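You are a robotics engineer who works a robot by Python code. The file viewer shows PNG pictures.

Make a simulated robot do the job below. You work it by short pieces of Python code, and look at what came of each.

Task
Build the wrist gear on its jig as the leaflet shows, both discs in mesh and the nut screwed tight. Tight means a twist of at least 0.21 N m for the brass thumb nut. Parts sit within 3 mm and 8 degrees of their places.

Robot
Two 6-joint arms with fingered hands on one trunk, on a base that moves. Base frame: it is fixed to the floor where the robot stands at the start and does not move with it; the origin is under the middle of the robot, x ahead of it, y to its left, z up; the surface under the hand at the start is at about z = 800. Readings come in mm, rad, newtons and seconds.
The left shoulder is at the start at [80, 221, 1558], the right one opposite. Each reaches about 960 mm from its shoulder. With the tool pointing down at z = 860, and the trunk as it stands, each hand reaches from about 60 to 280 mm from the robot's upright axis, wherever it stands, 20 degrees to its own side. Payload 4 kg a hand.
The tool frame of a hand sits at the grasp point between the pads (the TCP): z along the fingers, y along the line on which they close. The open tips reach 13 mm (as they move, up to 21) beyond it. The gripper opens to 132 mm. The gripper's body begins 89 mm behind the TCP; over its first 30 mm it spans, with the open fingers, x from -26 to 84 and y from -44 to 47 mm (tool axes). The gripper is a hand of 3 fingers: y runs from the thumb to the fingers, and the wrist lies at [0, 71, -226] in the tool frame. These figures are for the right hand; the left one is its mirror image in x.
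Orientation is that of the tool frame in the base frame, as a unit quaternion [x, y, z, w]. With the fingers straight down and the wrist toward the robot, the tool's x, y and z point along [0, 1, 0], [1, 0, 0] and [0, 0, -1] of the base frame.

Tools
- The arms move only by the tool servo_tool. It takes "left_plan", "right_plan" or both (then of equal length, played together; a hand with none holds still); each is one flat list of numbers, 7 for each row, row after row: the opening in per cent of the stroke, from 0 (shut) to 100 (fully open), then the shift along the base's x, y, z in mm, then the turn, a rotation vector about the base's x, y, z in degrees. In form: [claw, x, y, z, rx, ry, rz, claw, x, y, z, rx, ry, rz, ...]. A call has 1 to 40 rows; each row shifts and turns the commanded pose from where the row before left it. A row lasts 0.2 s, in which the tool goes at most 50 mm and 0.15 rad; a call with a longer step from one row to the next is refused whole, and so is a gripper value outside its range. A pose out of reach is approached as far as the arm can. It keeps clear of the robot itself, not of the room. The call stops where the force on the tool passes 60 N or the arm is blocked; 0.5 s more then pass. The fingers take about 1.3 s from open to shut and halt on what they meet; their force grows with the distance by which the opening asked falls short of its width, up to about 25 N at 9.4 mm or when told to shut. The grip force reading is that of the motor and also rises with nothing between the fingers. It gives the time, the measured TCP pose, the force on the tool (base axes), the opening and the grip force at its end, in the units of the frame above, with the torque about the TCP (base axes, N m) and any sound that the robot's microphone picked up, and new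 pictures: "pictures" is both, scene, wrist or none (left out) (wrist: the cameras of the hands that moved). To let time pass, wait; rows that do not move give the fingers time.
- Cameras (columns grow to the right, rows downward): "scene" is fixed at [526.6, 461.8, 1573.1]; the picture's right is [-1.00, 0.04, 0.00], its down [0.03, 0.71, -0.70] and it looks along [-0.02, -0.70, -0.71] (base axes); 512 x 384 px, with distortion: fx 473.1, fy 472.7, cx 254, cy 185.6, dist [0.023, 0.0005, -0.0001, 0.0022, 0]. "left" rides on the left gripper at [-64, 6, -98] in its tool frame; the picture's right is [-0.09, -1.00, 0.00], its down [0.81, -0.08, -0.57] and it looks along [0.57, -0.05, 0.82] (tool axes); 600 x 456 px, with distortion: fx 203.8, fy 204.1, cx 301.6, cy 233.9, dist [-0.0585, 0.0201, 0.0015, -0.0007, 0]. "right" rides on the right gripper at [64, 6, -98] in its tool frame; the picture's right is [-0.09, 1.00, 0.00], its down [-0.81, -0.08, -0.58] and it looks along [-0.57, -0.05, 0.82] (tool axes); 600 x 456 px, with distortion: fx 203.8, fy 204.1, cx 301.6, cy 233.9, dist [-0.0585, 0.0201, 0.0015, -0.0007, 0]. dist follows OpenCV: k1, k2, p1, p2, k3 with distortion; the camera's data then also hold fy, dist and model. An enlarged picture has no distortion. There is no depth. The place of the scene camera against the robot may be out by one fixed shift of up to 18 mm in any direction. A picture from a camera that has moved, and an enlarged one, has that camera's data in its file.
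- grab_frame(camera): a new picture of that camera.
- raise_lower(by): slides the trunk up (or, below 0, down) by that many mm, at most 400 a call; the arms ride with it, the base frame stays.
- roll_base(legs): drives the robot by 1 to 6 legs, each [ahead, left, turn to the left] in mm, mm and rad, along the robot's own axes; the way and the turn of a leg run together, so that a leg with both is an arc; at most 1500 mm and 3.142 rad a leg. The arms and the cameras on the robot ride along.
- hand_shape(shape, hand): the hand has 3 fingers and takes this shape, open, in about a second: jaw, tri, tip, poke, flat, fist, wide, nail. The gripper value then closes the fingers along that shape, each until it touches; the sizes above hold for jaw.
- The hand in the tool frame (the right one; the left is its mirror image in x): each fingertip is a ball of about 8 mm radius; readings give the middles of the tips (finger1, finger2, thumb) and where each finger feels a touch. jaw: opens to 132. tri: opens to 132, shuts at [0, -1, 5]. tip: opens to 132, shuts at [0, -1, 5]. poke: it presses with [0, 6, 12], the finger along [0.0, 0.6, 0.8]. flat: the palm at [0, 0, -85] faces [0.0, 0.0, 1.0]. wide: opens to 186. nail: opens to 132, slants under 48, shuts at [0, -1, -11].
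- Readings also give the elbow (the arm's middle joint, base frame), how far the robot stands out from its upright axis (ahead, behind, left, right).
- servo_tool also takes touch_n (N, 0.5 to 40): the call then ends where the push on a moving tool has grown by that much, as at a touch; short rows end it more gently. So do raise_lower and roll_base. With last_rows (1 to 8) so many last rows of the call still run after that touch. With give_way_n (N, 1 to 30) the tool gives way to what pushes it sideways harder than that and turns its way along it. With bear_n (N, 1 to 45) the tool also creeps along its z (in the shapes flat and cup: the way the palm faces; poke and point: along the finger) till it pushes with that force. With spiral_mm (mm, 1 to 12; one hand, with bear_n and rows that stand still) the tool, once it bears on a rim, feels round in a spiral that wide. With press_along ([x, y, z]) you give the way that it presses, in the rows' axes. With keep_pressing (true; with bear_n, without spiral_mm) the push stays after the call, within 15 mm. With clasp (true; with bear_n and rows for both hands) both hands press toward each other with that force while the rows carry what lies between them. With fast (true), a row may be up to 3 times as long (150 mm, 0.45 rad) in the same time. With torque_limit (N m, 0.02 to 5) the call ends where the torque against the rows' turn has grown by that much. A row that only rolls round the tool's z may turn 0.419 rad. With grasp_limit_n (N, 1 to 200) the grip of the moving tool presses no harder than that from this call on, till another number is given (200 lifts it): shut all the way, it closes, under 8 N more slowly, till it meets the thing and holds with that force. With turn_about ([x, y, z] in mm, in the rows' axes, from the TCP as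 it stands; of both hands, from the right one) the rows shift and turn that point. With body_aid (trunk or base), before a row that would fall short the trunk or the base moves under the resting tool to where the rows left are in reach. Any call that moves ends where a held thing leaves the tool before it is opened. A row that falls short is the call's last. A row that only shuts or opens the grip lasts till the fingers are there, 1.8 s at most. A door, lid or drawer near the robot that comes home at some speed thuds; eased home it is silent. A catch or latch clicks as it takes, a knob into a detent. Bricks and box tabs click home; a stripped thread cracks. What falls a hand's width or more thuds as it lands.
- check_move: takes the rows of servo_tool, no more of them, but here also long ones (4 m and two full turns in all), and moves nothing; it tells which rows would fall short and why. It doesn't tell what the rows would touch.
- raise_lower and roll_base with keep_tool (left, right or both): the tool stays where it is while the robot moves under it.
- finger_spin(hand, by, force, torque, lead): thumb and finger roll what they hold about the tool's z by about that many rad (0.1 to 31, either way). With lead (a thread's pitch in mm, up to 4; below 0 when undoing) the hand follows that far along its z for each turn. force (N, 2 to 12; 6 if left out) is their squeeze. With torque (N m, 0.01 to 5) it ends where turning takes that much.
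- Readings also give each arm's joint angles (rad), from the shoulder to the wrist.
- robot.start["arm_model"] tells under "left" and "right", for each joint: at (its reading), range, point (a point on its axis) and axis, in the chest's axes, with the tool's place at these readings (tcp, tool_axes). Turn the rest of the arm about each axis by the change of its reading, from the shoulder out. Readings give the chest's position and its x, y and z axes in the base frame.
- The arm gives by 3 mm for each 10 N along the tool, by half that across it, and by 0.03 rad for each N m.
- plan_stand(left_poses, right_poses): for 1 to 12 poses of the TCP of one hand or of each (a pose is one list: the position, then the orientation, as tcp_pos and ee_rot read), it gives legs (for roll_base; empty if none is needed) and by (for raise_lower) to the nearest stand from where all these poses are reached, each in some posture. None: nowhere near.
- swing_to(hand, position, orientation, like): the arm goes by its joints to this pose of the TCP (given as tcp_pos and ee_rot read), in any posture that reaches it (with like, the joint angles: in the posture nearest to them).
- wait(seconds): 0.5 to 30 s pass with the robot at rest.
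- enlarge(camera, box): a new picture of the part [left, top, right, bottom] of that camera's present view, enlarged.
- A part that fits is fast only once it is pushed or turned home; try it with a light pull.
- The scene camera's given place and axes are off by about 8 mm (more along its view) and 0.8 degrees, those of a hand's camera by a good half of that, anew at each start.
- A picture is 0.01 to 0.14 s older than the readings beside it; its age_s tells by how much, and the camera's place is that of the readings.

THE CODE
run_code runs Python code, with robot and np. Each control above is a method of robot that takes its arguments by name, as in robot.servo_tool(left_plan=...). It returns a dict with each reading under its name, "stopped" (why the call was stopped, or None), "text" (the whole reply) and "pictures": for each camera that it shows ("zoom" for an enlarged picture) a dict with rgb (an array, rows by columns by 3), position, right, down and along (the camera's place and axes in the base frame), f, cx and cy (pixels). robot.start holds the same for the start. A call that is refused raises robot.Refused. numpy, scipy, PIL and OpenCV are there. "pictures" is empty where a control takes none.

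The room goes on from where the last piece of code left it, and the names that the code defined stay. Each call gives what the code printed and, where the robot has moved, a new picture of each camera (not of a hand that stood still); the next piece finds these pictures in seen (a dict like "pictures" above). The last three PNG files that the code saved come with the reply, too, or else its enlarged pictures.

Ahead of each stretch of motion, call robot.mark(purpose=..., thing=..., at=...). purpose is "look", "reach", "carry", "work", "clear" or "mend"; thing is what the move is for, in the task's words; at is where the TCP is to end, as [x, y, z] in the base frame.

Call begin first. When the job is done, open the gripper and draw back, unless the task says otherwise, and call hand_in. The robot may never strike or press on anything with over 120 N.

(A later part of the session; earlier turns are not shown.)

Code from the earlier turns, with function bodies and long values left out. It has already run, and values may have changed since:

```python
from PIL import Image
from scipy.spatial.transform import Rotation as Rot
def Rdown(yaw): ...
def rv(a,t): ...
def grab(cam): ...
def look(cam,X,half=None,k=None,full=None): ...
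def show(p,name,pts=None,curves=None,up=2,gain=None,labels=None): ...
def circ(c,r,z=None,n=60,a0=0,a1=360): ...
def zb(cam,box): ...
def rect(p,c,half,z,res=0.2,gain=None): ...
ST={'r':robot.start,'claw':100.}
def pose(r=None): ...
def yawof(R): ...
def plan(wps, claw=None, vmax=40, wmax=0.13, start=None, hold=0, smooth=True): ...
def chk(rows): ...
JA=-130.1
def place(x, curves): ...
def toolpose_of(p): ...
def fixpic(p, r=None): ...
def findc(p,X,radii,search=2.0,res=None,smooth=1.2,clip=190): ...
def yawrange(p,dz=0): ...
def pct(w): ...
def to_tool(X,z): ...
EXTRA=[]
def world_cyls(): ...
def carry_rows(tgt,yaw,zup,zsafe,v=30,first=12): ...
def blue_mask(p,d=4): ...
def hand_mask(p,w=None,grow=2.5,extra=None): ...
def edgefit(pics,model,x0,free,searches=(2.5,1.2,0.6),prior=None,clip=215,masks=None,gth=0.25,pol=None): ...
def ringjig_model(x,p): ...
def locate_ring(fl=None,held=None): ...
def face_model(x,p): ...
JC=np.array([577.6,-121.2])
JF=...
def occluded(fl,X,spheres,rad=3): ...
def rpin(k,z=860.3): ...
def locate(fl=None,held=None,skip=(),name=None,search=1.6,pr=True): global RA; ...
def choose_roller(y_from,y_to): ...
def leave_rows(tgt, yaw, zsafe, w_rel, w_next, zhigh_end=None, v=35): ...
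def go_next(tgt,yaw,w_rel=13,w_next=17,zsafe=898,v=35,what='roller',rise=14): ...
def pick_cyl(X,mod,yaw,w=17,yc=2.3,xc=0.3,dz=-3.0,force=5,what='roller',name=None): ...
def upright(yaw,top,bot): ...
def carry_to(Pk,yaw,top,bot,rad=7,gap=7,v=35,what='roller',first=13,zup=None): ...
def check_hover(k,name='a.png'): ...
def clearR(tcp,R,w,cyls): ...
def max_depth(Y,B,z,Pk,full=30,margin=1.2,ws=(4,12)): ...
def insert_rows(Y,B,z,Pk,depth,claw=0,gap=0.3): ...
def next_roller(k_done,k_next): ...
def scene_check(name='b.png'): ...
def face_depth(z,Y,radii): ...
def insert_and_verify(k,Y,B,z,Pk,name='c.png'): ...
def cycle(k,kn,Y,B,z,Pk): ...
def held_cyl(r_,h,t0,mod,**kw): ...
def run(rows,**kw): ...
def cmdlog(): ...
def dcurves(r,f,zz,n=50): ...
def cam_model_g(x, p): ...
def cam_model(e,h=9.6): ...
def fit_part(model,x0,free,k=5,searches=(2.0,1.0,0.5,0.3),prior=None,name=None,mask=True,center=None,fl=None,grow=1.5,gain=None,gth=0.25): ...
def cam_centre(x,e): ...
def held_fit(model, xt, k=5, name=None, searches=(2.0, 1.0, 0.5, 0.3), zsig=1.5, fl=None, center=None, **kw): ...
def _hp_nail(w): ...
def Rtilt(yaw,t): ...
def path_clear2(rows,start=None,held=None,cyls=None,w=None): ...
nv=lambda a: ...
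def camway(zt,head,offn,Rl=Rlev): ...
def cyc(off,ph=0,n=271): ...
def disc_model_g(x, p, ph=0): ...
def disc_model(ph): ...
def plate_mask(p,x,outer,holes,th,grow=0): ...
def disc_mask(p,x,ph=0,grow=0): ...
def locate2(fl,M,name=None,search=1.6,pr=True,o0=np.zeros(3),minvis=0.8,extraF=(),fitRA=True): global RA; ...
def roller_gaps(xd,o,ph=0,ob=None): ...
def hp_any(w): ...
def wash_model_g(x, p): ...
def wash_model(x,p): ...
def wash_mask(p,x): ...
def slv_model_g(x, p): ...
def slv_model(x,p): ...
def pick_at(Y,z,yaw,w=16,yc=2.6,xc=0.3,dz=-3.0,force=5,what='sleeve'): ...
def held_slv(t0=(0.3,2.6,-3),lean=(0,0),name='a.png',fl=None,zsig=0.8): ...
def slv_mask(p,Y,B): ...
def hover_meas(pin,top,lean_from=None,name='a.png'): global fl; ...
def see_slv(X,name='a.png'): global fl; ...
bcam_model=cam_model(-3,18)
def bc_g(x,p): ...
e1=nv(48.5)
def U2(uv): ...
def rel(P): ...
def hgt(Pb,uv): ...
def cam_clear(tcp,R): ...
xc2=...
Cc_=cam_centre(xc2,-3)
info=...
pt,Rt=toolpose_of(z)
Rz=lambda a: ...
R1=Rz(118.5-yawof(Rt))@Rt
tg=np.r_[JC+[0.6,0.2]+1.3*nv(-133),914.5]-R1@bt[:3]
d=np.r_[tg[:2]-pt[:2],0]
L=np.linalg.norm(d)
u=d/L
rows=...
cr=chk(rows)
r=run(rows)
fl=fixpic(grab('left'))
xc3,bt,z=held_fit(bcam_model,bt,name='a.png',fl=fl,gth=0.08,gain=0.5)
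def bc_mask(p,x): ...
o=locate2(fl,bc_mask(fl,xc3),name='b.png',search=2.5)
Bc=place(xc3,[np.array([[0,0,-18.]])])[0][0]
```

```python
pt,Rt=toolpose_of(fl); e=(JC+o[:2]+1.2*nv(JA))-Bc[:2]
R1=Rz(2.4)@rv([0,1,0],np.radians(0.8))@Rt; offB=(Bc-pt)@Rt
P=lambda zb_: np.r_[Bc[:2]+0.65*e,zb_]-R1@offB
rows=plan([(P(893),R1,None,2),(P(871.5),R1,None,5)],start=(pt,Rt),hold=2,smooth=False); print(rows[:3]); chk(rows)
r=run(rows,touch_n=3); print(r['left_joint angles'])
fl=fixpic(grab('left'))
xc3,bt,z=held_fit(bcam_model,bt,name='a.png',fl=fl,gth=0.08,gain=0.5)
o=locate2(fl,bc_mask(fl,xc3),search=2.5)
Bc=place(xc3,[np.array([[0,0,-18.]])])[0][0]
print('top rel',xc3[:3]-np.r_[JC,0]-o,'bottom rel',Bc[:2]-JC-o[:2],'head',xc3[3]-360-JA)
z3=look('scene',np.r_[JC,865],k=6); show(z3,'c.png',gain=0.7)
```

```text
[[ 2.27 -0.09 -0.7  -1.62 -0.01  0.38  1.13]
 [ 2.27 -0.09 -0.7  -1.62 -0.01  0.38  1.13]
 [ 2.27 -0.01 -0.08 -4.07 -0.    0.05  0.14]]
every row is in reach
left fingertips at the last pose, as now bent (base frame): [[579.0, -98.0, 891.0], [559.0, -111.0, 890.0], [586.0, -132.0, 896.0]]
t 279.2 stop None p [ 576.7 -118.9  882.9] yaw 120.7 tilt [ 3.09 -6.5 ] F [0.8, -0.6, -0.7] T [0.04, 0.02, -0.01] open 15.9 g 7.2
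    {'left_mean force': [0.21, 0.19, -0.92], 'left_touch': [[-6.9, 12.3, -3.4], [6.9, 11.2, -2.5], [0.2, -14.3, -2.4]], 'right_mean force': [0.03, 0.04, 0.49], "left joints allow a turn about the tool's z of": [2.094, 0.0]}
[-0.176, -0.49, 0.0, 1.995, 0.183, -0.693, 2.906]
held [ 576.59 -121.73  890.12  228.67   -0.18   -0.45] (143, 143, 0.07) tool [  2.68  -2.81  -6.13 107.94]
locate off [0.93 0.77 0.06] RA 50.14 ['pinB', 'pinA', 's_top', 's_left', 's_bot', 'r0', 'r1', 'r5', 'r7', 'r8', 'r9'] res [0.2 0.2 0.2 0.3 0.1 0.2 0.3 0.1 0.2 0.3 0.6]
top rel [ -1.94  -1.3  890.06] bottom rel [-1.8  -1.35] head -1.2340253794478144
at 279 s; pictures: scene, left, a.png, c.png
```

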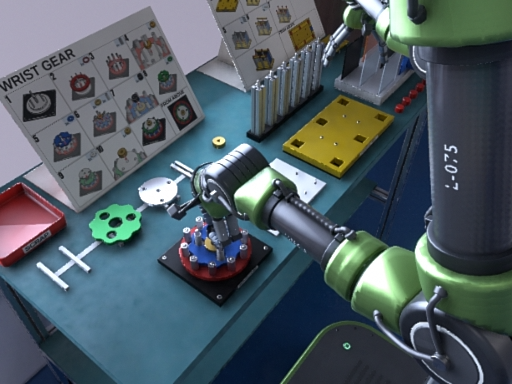

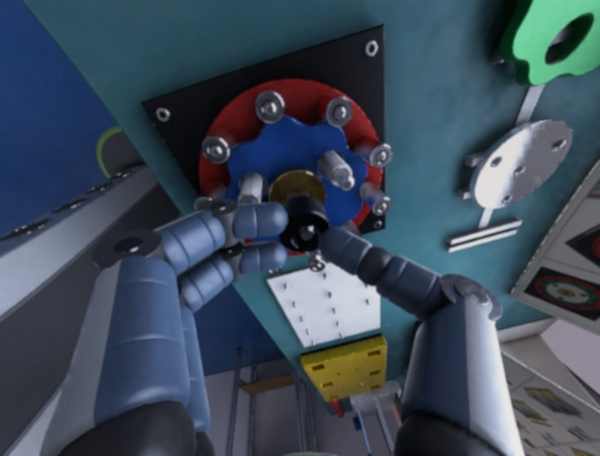

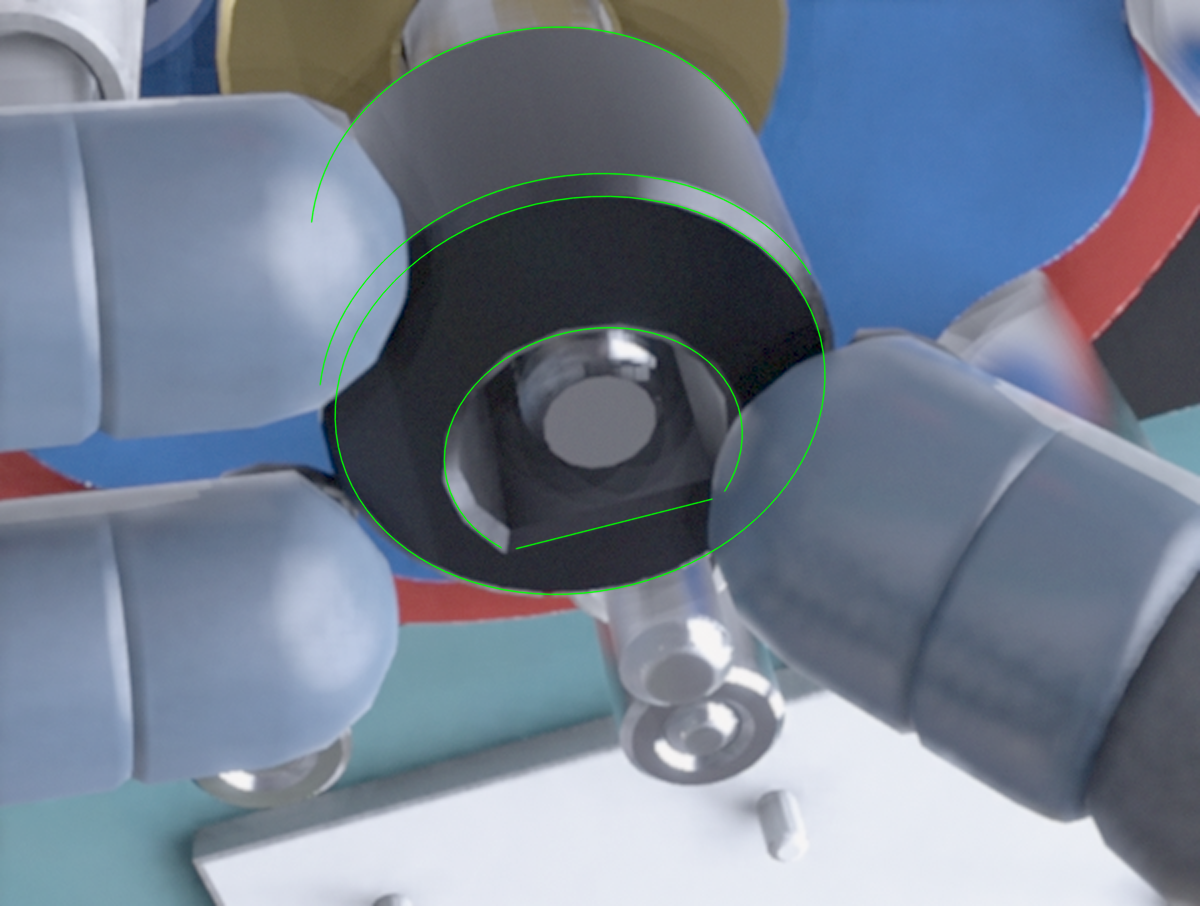

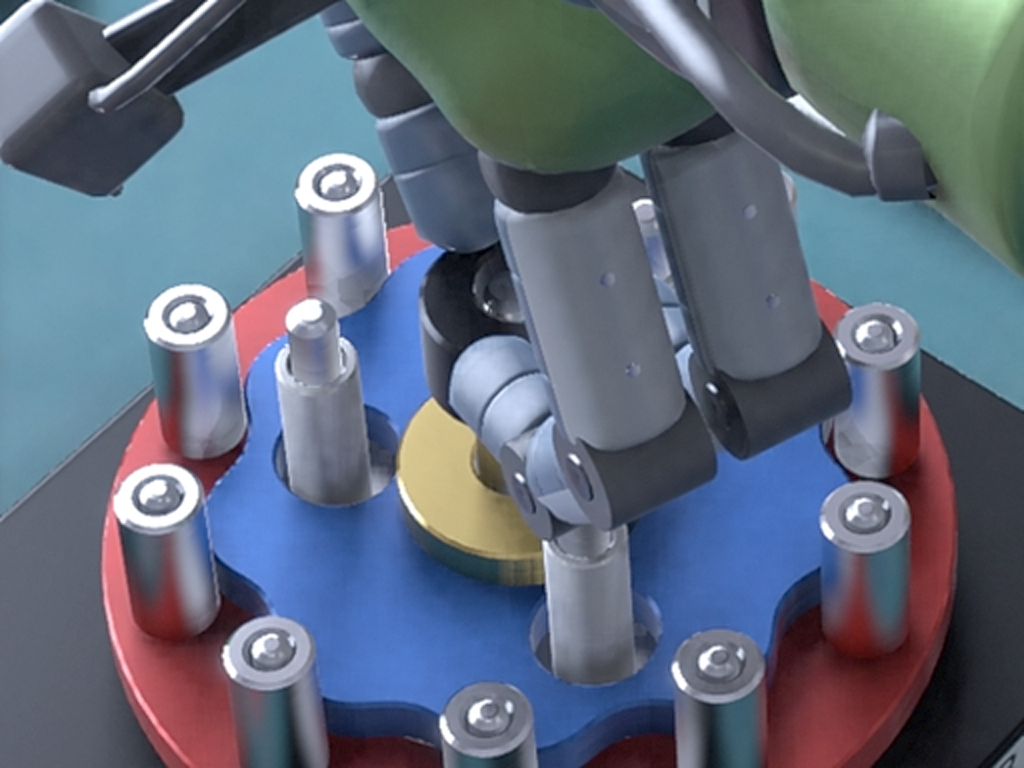

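```python
Ys_,uv,sc_=findc(z,JF['shaft']+o,[3.2],search=2,clip=255); print('stud direct',Ys_[:2]-xc3[:2],sc_)
pt,Rt=toolpose_of(fl); e=0.5*(Ys_[:2]+JC+o[:2])-0.5*(Bc[:2]+xc3[:2]); print(e); d=0.72*e; c=ST['claw']
rows=[[c,d[0]/2,d[1]/2,-1.0,0,0,0.2],[c,d[0]/2,d[1]/2,-1.0,0,0,0.2],[c,0,0,-1.5,0,0,0],[c,0,0,-1.5,0,0,0],[c,0,0,-1.5,0,0,0],[c,0,0,-2,0,0,0],[c,0,0,-2,0,0,0],[c,0,0,-1,0,0,0],[c,0,0,0,0,0,0]]
print(path_clear2(rows,start=(pt,Rt),held=(0,0,-40,1),cyls=[[q[0]+o[0],q[1]+o[1],*q[2:]] for q in world_cyls()]))
r=run(rows,touch_n=3)
fl=fixpic(grab('left'))
xc3,bt,z=held_fit(bcam_model,bt,name='a.png',fl=fl,gth=0.08,gain=0.5)
o=locate2(fl,bc_mask(fl,xc3),search=2.5)
Bc=place(xc3,[np.array([[0,0,-18.]])])[0][0]
print('top rel',xc3[:3]-np.r_[JC,0]-o,'bottom rel',Bc[:2]-JC-o[:2],'head',xc3[3]-360-JA)
```

```text
stud direct [2.15 1.31] 0.6981674200707962
[1.97 1.33]
[ 2.  2.  2.  1.  1.  1. -0. -1. -1.]
t 281.5 stop stopped in row 9 (left hand): the force on the tool changed by as much as was asked; the commanded pose now lies on the row's line, as far along as the tool got p [ 579.7 -118.   871.8] yaw 121.2 tilt [ 3.16 -6.24] F [1.1, 0.3, 0.2] T [0.02, 0.0, -0.07] open 15.8 g 6.3
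    {'left_touch': [[-8.3, 16.3, -4.1], [7.4, 11.1, -2.8], [0.4, -14.0, -3.0]], "left joints allow a turn about the tool's z of": [2.094, 0.0], 'stopped in row 9 (left hand)': "the force on the tool changed by as much as was asked; the commanded pose now lies on the row's line, as far along as the tool got"}
held [ 579.17 -120.69  878.03  226.38    0.45    0.04] (125, 125, 0.061) tool [  2.83  -2.68  -5.93 105.24]
locate off [ 1.12  0.93 -0.76] RA 50.11 ['pinB', 'pinA', 'shaft', 's_top', 's_left', 's_bot', 'r0', 'r1', 'r4', 'r5', 'r7', 'r8', 'r9'] res [0.2 0.2 0.2 0.3 0.4 0.1 0.1 0.2 0.1 0.1 0.  0.3 0.5]
top rel [  0.44  -0.42 878.8 ] bottom rel [ 0.43 -0.28] head -3.5237522399349643
at 282 s; pictures: scene, left, a.png
```

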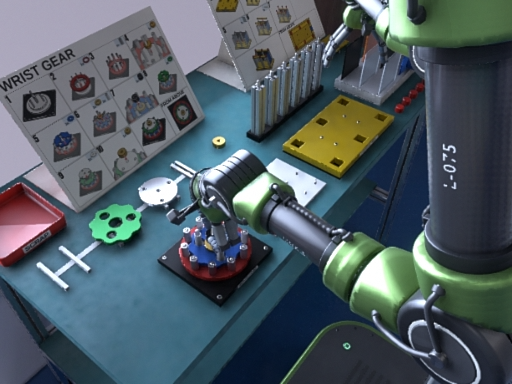

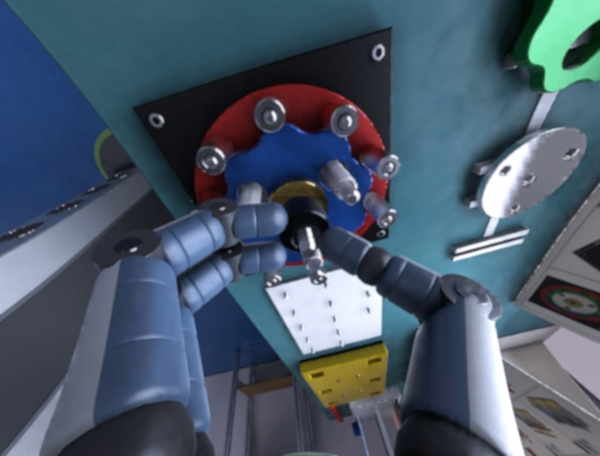

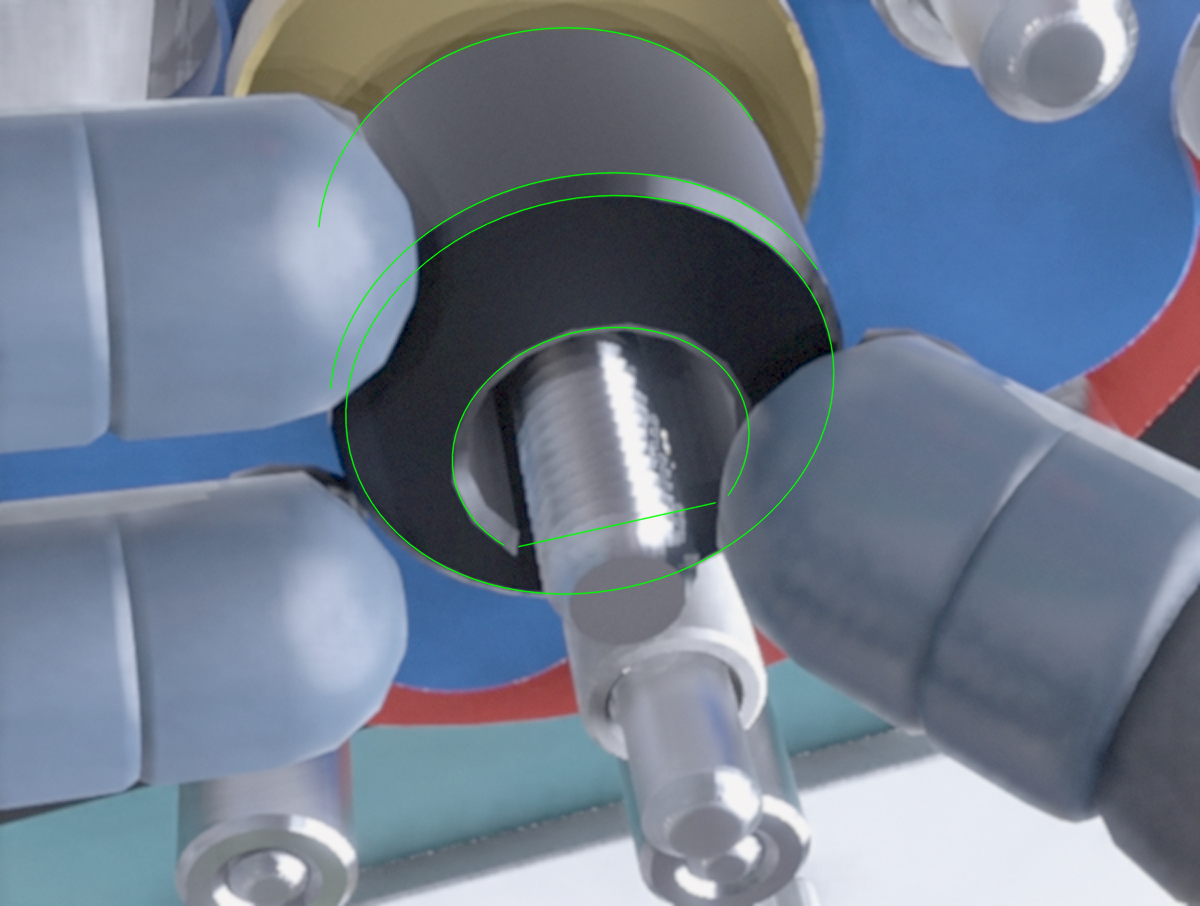

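```python
p,R=pose()
robot.mark(purpose='clear',thing='black cam',at=[float(v) for v in p+[0,0,1.5]])
r=run([[pct(20),0,0,0.8,0,0,0],[pct(20),0,0,0.8,0,0,0]])
fl=fixpic(grab('left'))
o=locate2(fl,np.zeros((456,600),bool),search=2.0)
xx,info,z=fit_part(bcam_model,[*(JC+o[:2]),866.8+o[2],JA,0,0],[0,1,2,3],k=5,fl=fl,name='a.png',gth=0.08,gain=0.5,searches=(1.2,0.8,0.4,0.3),prior=lambda x:[(x[0]-JC[0]-o[0])/0.3,(x[1]-JC[1]-o[1])/0.3]); print(xx[:3]-o,xx[3],info)
gdisc=disc_model(20)
zs=look('scene',[783,-204,818],k=6)
xg,info=edgefit([zs],gdisc,[783,-204,818,-35,0,0],[0,1,3],searches=(5,3,1.5,0.7,0.4),clip=255); print(xg,info)
show(zs,'b.png',curves=gdisc(xg,zs))
zw=zb('scene',[60,140,220,260])
im=rect(zw,[745,-245],120,810.3,res=0.25,gain=0.7); Image.fromarray(im).save('c.png')
```

```text
t 282.8 stop None p [ 579.7 -117.8  874.9] yaw 121.2 tilt [ 3.12 -6.49] F [0.1, 0.8, 0.0] T [0.0, 0.03, -0.01] open 20.0 g 0.1
    {"left joints allow a turn about the tool's z of": [2.094, 0.0]}
locate off [ 0.75  0.07 -0.25] RA 50.11 ['pinB', 'pinA', 'shaft', 's_top', 's_left', 's_bot', 'r0', 'r1', 'r4', 'r5', 'r7', 'r8', 'r9'] res [0.2 0.1 0.3 0.4 0.3 0.1 0.1 0.2 0.1 0.1 0.1 0.3 0.5]
[ 577.47 -121.12  866.8 ] -130.04123349154045 (158, 160, 0.062)
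[ 783.21 -203.69  818.    -35.09    0.      0.  ] (375, 396, 0.096)
at 283 s; pictures: scene, left, a.png, b.png, c.png
```

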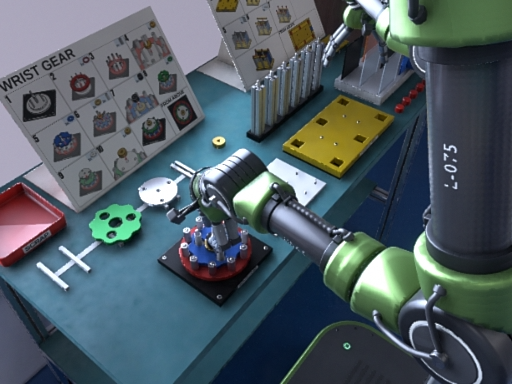

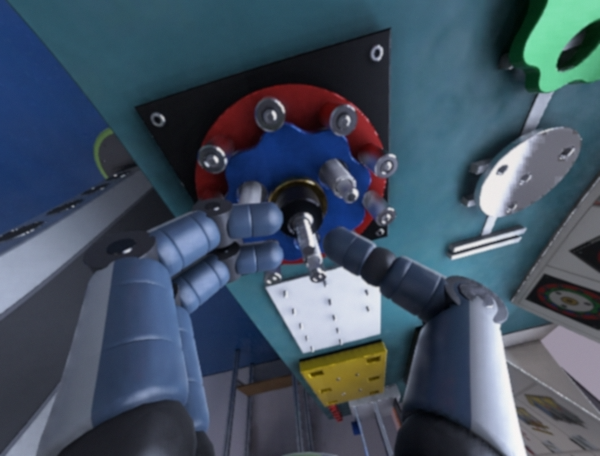

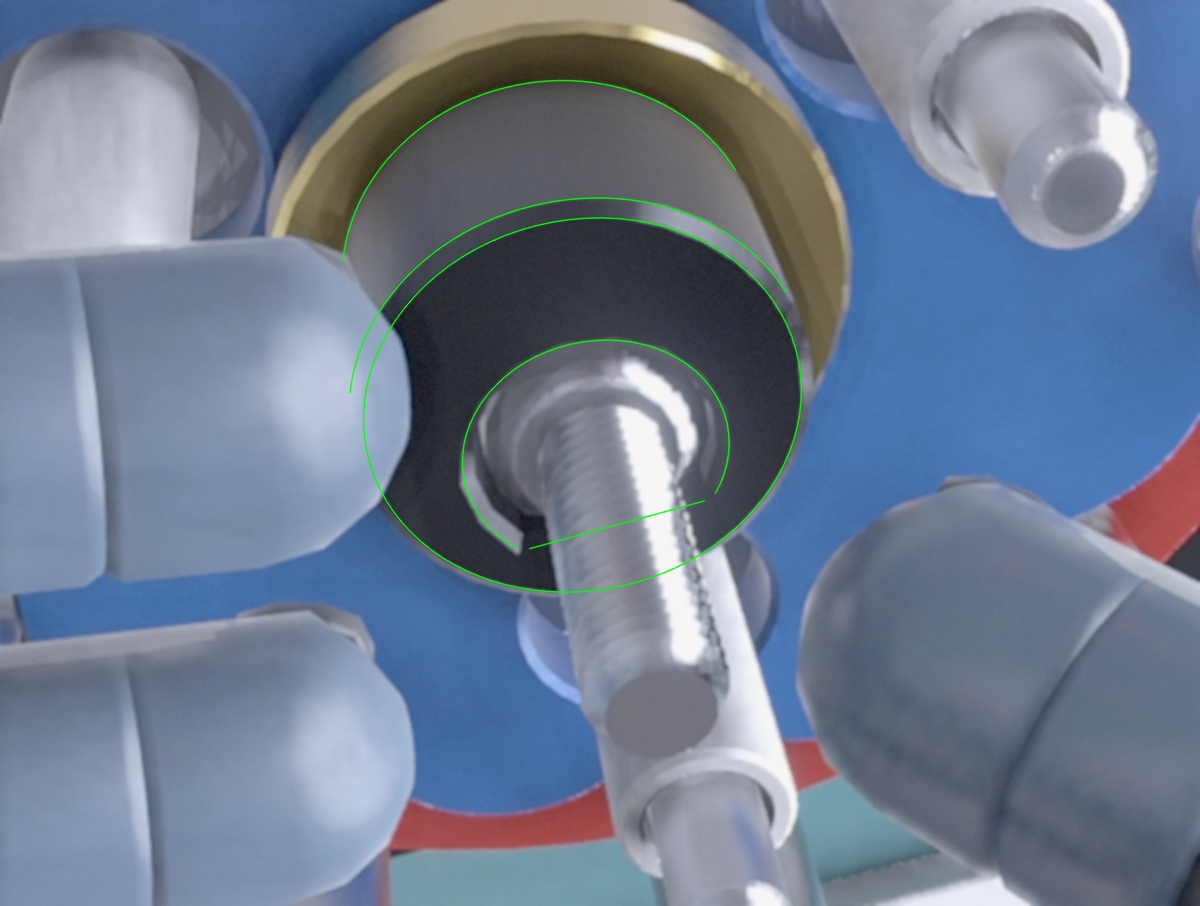

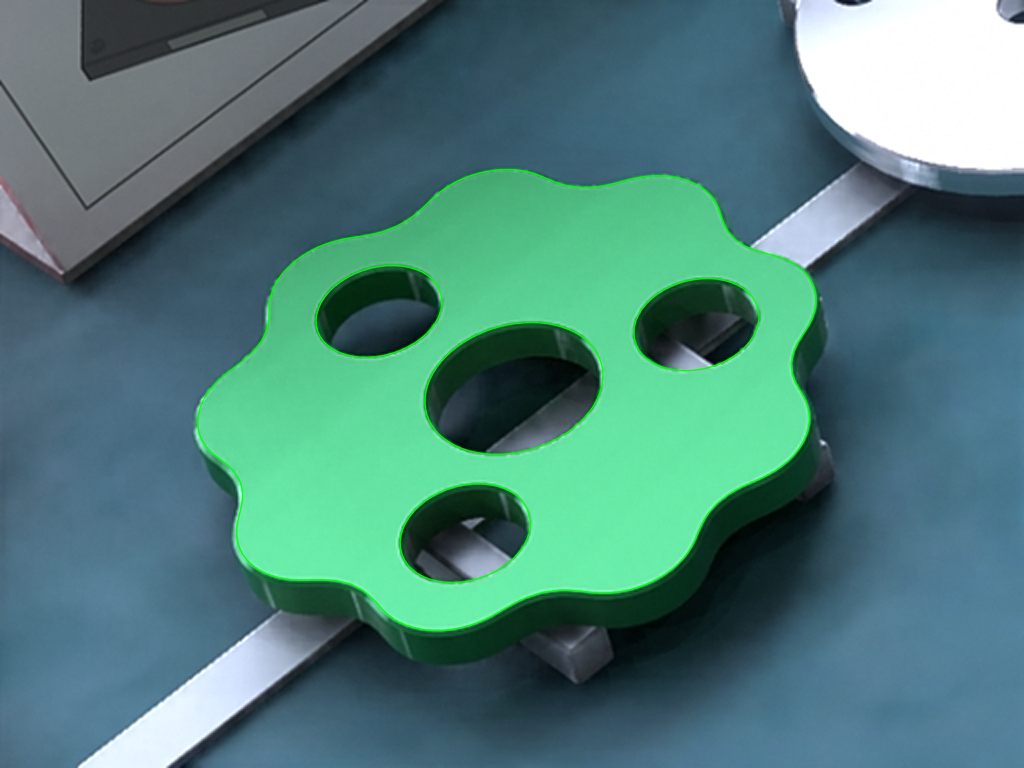

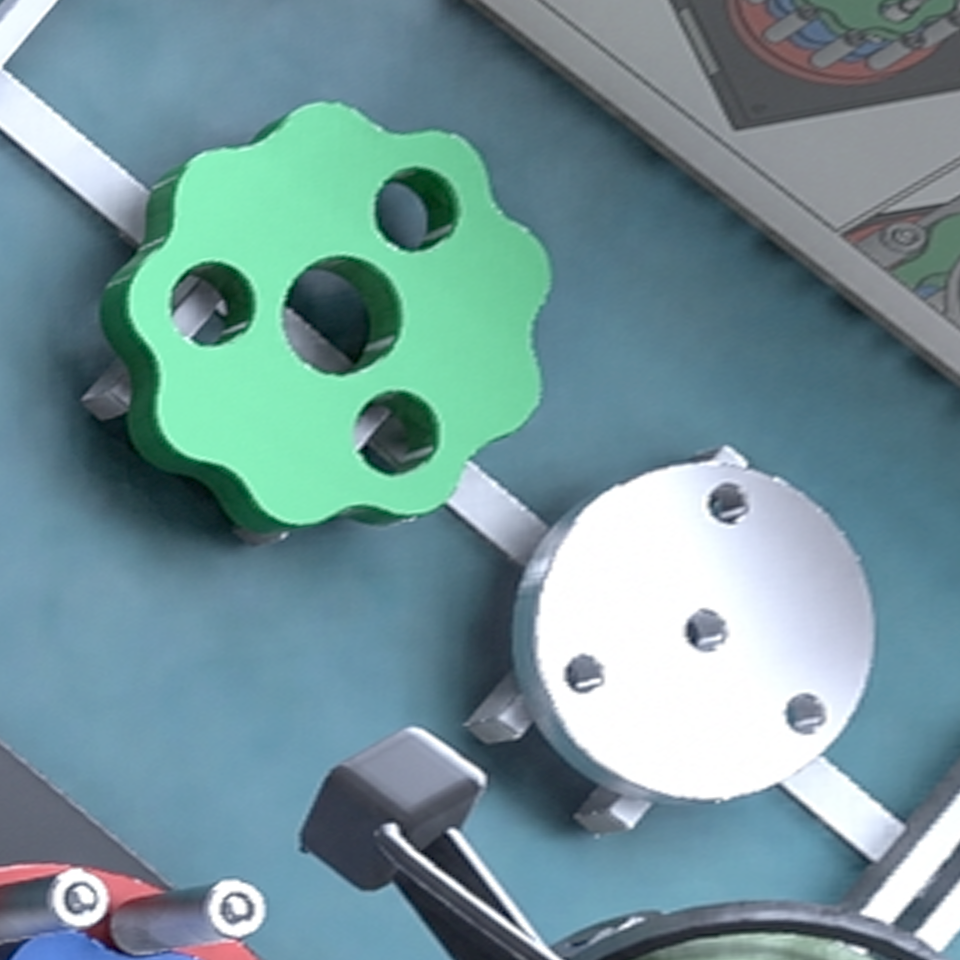

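```python
EXTRA.append([*(JC-3*nv(JA)),866.8,14])
p,R=pose(); yg=xg[3]+120
hov=np.r_[xg[:2]+[0.3,1.5]+1.0*nv(yg),852]
d=np.r_[hov[:2]-p[:2],0]; L=np.linalg.norm(d); u=d/L
rows=plan([(p+[0,0,10],Rtilt(119.5,7),pct(20),11),(np.r_[p[:2],899],Rtilt(116,5),pct(22),16),(np.r_[(p+u*30)[:2],908],Rtilt(110,3),pct(36),26),(np.r_[(p+u*120)[:2],900],96,pct(85),36),(np.r_[(hov-u*14)[:2],864],yg,pct(114),36),(hov,yg,pct(114),14)],hold=2)
print(len(rows),path_clear2(rows)); cr=chk(rows); assert 'every row is in reach' in cr['text']
robot.mark(purpose='reach',thing='green disc',at=[float(xg[0]),float(xg[1]),818.5])
r=run(rows)
fl=fixpic(grab('left'))
xg2,info,z=fit_part(gdisc,[*(xg[:2]+[0.3,1.5]),819.5,xg[3],0,0],range(6),k=2.5,fl=fl,name='a.png',grow=3,searches=(3.5,2,1,0.5),gain=0.7); print(xg2,info,to_tool(xg2[:3],z))
z3=look('scene',np.r_[JC,850],k=6); show(z3,'c.png')
```

```text
13 [  2.   5.  12.  13.  15.  24.  36.  59.  89. 117. 126. 130. 130.]
every row is in reach
left fingertips at the last pose, as now bent (base frame): [[798.0, -184.0, 861.0], [774.0, -183.0, 861.0], [782.0, -221.0, 863.0]]
t 285.8 stop None p [ 784.4 -201.7  851.8] yaw 85.0 tilt [ 0.22 -0.12] F [-0.9, 0.5, 1.0] T [-0.03, 0.0, -0.04] open 115.0 g 0.2
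    {'left_mean force': [0.31, -0.23, -0.04], 'right_mean force': [0.02, 0.18, -0.33], "left joints allow a turn about the tool's z of": [5.236, -0.873]}
[ 784.42 -201.58  819.19  -35.15    0.23   -0.34] (321, 334, 0.096) [ 0.28 -0.23 33.11]
at 286 s; pictures: scene, left, a.png, c.png
```

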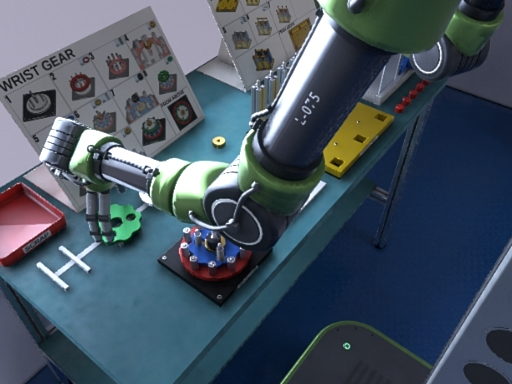

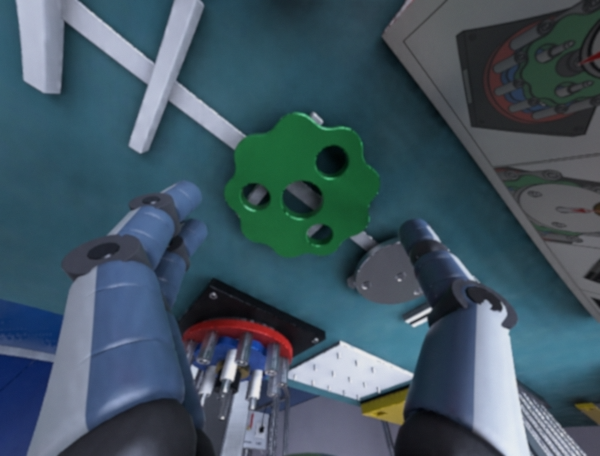

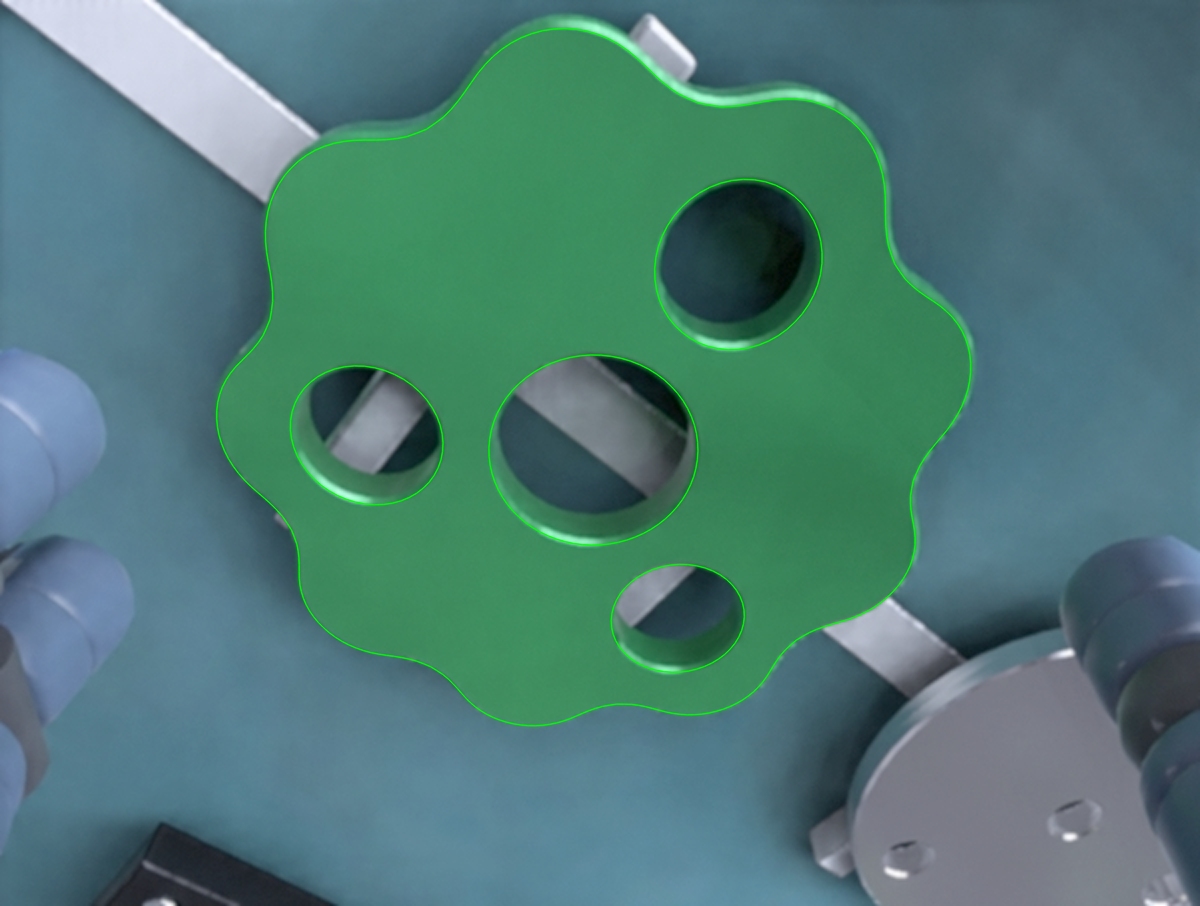

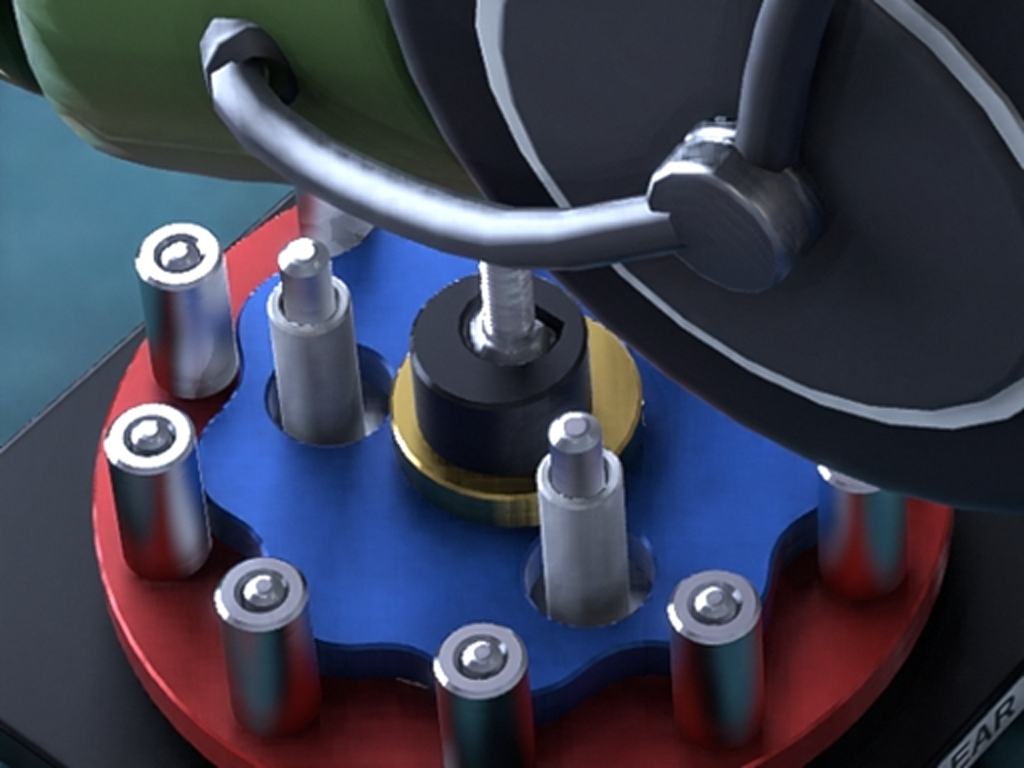

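```python
pt,Rt=toolpose_of(z); yg=xg2[3]+120
tg=np.r_[xg2[:2]+0.8*nv(yg),xg2[2]-1.2]
rows=plan([(np.r_[tg[:2],836],yg,pct(112),14),(tg,yg,pct(108),9)],start=(pt,Rt),hold=2,smooth=False)
r=run(np.vstack([rows,[[pct(80),0,0,0,0,0,0]]]),grasp_limit_n=12); print(r['left_fingertips'])
fl=fixpic(grab('left'))
xd,info,z=fit_part(gdisc,xg2[:6],range(6),k=1.9,fl=fl,name='a.png',grow=3,searches=(2.5,1.2,0.6,0.4),gain=0.7); print(xd,info,to_tool(xd[:3],z))
```

```text
t 288.2 stop None p [ 784.  -202.1  816. ] yaw 84.8 tilt [0.01 0.11] F [-0.1, 0.9, 0.6] T [0.01, 0.0, 0.02] open 91.4 g 12.0
    {'left_mean force': [0.03, 0.1, -0.02], 'left_touch': [[-8.4, 49.3, 4.3], [7.7, 48.9, 5.6], [0.4, -49.6, 4.3]], 'right_mean force': [0.04, 0.02, -0.06], "left joints allow a turn about the tool's z of": [1.396, -0.873]}
[[-11.9, 53.9, 5.2], [11.7, 54.1, 4.7], [0.2, -55.3, 4.3]]
[ 785.04 -204.38  819.24  -35.39    0.22   -0.33] (256, 276, 0.097) [-0.26 -2.07 -2.98]
at 288 s; pictures: scene, left, a.png
```

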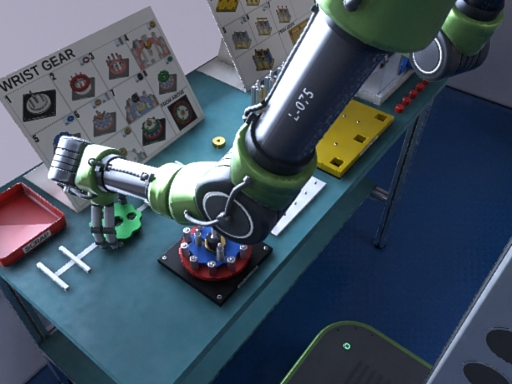

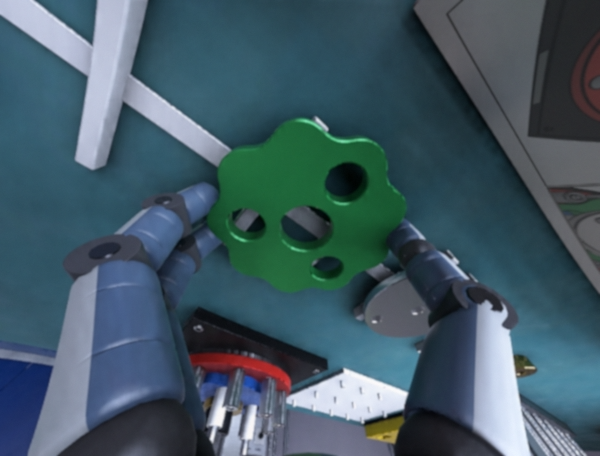

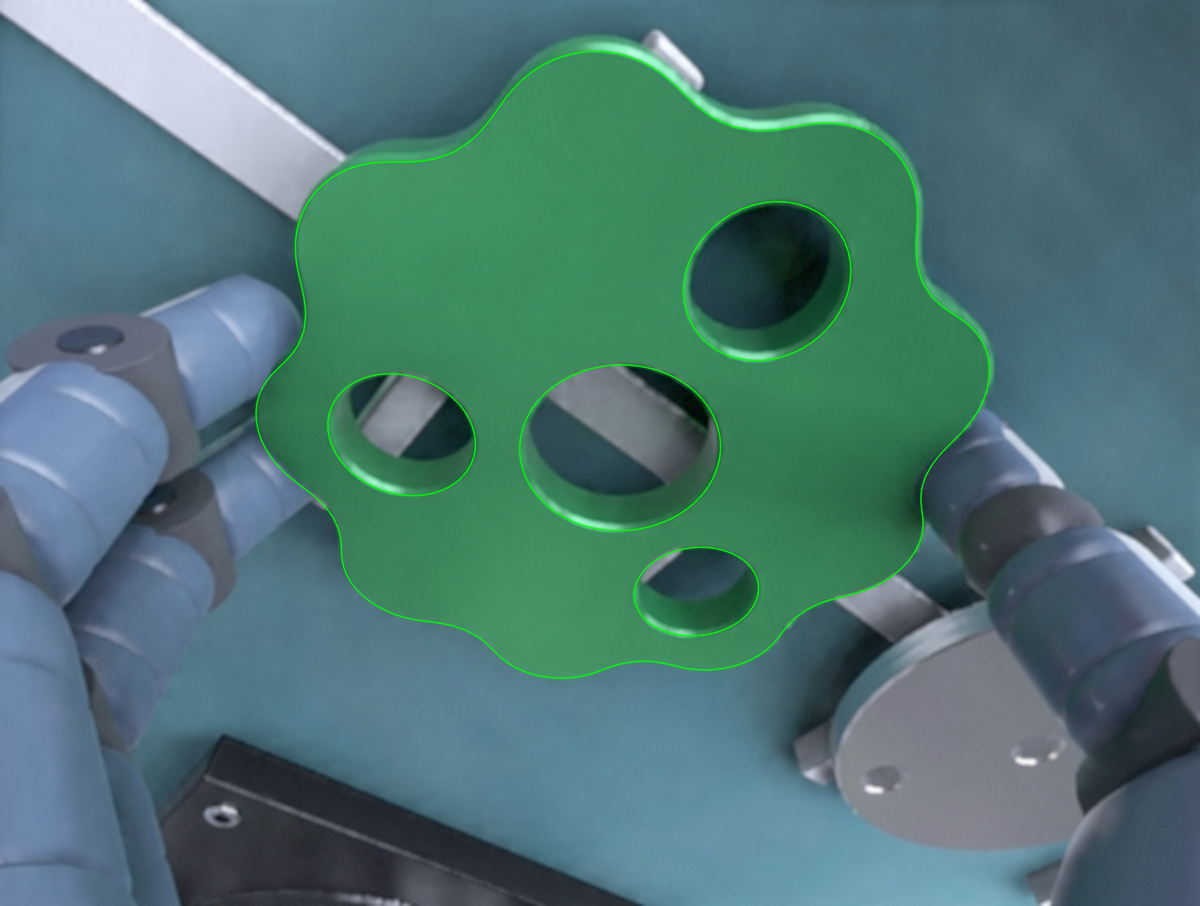

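```python
pt,Rt=toolpose_of(z); dt=np.r_[to_tool(xd[:3],z),xd[3]-yawof(Rt)]; print(dt)
HG=-9.9; y1=HG-dt[3]; R1=Rdown(y1); y0=yawof(Rt)
tg=np.r_[JC+[0.8,0.3]-3*nv(JA),908]-R1@dt[:3]
d=np.r_[tg[:2]-pt[:2],0]; L=np.linalg.norm(d); u=d/L
rows=plan([(pt+[0,0,14],None,None,8),(pt+u*6+[0,0,42],None,None,22),(np.r_[(pt+u*50)[:2],892],y0+8,None,32),(np.r_[(pt+u*115)[:2],910],y0+17,None,34),(np.r_[(tg-u*14)[:2],909],R1,None,32),(tg,R1,None,12)],start=(pt,Rt),hold=2)
print(len(rows),path_clear2(rows,start=(pt,Rt),held=(0,-2,8,53.5)),tg); cr=chk(rows); assert 'every row is in reach' in cr['text']
robot.mark(purpose='carry',thing='green disc',at=[float(tg[0]),float(tg[1]),872.0])
r=run(rows); print(r['left_fingertips'])
fl=fixpic(grab('left'))
xd,dt,z=held_fit(gdisc,dt,k=1.9,name='a.png',fl=fl,grow=3,gain=0.7)
o=locate2(fl,disc_mask(fl,xd,20),name='b.png',search=2.5)
print('disc rel. target',xd[:2]-(JC+o[:2]-3*nv(JA)),xd[3]-HG)
```

```text
[  -0.26   -2.07   -2.98 -120.24]
14 [105. 105. 101.  88.  65.  45.  37.  22.  11.  10.   8.   6.   6.   6.] [ 579.37 -116.76  905.02]
every row is in reach
left fingertips at the last pose, as now bent (base frame): [[571.0, -61.0, 901.0], [548.0, -69.0, 901.0], [597.0, -167.0, 902.0]]
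t 291.0 stop None p [ 579.1 -116.9  905.5] yaw 110.1 tilt [0.09 0.13] F [0.1, -0.3, -0.8] T [-0.04, 0.0, -0.01] open 91.3 g 12.1
    {'left_mean force': [0.35, 0.21, -1.19], 'left_touch': [[-9.9, 48.7, 4.7], [7.8, 49.2, 5.4], [1.4, -48.9, 4.3]], 'right_mean force': [-0.18, -0.2, 0.2], "left joints allow a turn about the tool's z of": [1.571, -0.175]}
[[-11.9, 53.9, 5.2], [11.7, 54.1, 4.7], [0.2, -55.3, 4.3]]
held [ 580.14 -117.97  909.23  -10.2     0.4    -0.62] (247, 273, 0.103) tool [  -0.29   -1.99   -3.05 -120.39]
locate off [ 0.85 -0.54 -0.63] RA 50.23 ['pinA', 'shaft', 's_left', 's_bot', 'r0', 'r9'] res [0.2 0.4 0.1 0.1 0.2 0.3]
disc rel. target [-0.25  1.48] -0.30256763997613767
at 291 s; pictures: scene, left, a.png, b.png
```

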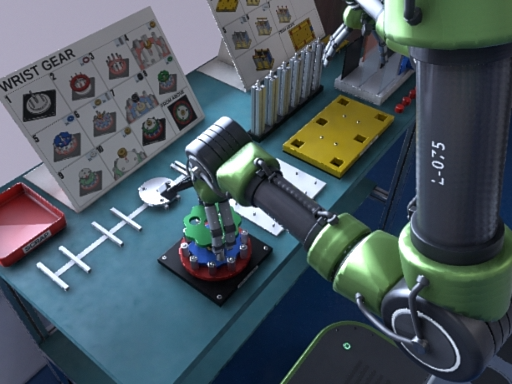

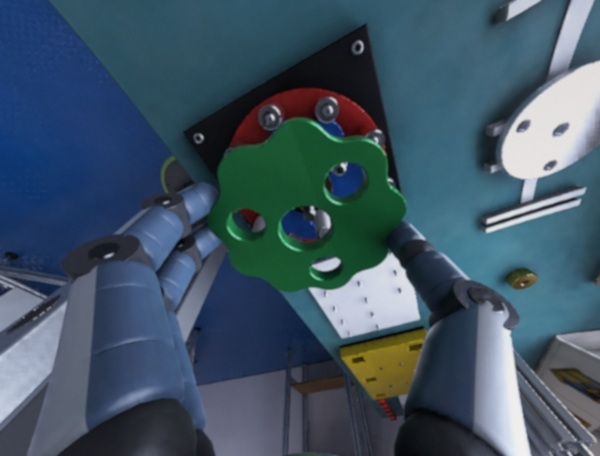

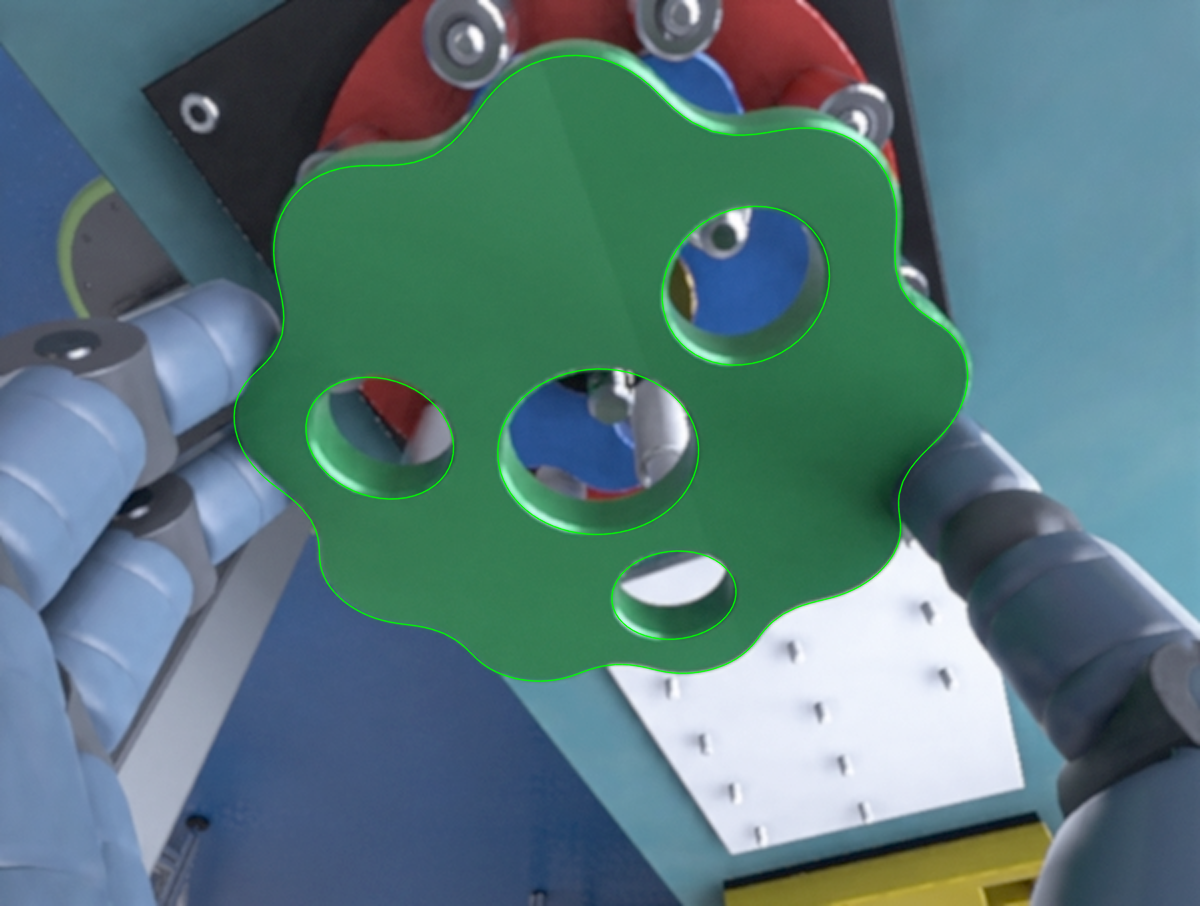

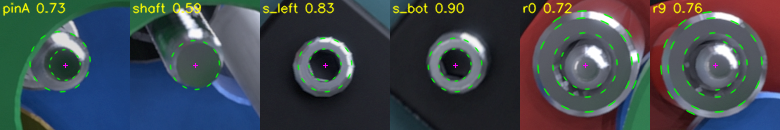

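```python
pt,Rt=toolpose_of(fl); d=0.55*(JC+o[:2]-3*nv(JA)-xd[:2])
Rl=Rot.from_rotvec([-0.6*xd[4],-0.6*xd[5],-(xd[3]-HG)],degrees=True).as_matrix()
zt=pt[2]-(xd[2]-o[2]-879.8)
rows=plan([(pt+np.r_[d,-10],Rl@Rt,None,5),(np.r_[pt[:2]+d,zt],Rl@Rt,None,5)],start=(pt,Rt),hold=2,smooth=False)
r=run(rows,touch_n=3)
fl=fixpic(grab('left'))
xd,dt,z=held_fit(gdisc,dt,k=1.7,name='a.png',fl=fl,grow=3,gain=0.7)
o=locate2(fl,disc_mask(fl,xd,20),name='b.png',search=2.0,minvis=0.6)
print('disc rel. target',xd[:2]-(JC+o[:2]-3*nv(JA)),xd[3]-HG,'top',xd[2]-o[2]); print(roller_gaps(xd,o,20,ob=locate2.ob))
z3=look('scene',np.r_[JC,860],k=4.8); show(z3,'c.png')
```

```text
t 293.0 stop None p [ 576.8 -115.8  874.9] yaw 110.6 tilt [-0.5  -0.44] F [-0.7, 0.3, -1.6] T [0.01, 0.0, -0.02] open 91.3 g 11.6
    {'left_mean force': [-0.21, -0.42, -1.66], 'left_touch': [[-8.9, 49.1, 5.0], [8.2, 48.5, 4.2], [0.6, -48.6, 4.2]], 'right_mean force': [-0.39, 0.55, -0.36], "left joints allow a turn about the tool's z of": [1.745, -0.175]}
held [ 578.1  -118.19  878.52   -9.63   -0.26   -0.1 ] (264, 296, 0.101) tool [  -0.31   -1.89   -2.98 -120.32]
locate off [-0.08  0.56 -0.49] RA 50.17 ['pinA', 'pinC', 's_left', 's_bot', 'r0', 'r8', 'r9'] res [0.1 0.1 0.1 0.1 0.2 0.3 0.4]
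disc rel. target [-1.35  0.15] 0.27137093740404516 top 879.0112272163007
[[ 1.07 -0.18 -0.74 -0.81 -0.57 -0.12  0.44  1.06  1.64  2.02]
 [ 1.13   nan   nan   nan   nan   nan   nan   nan  1.65  1.71]]
at 293 s; pictures: scene, left, a.png, b.png, c.png
```

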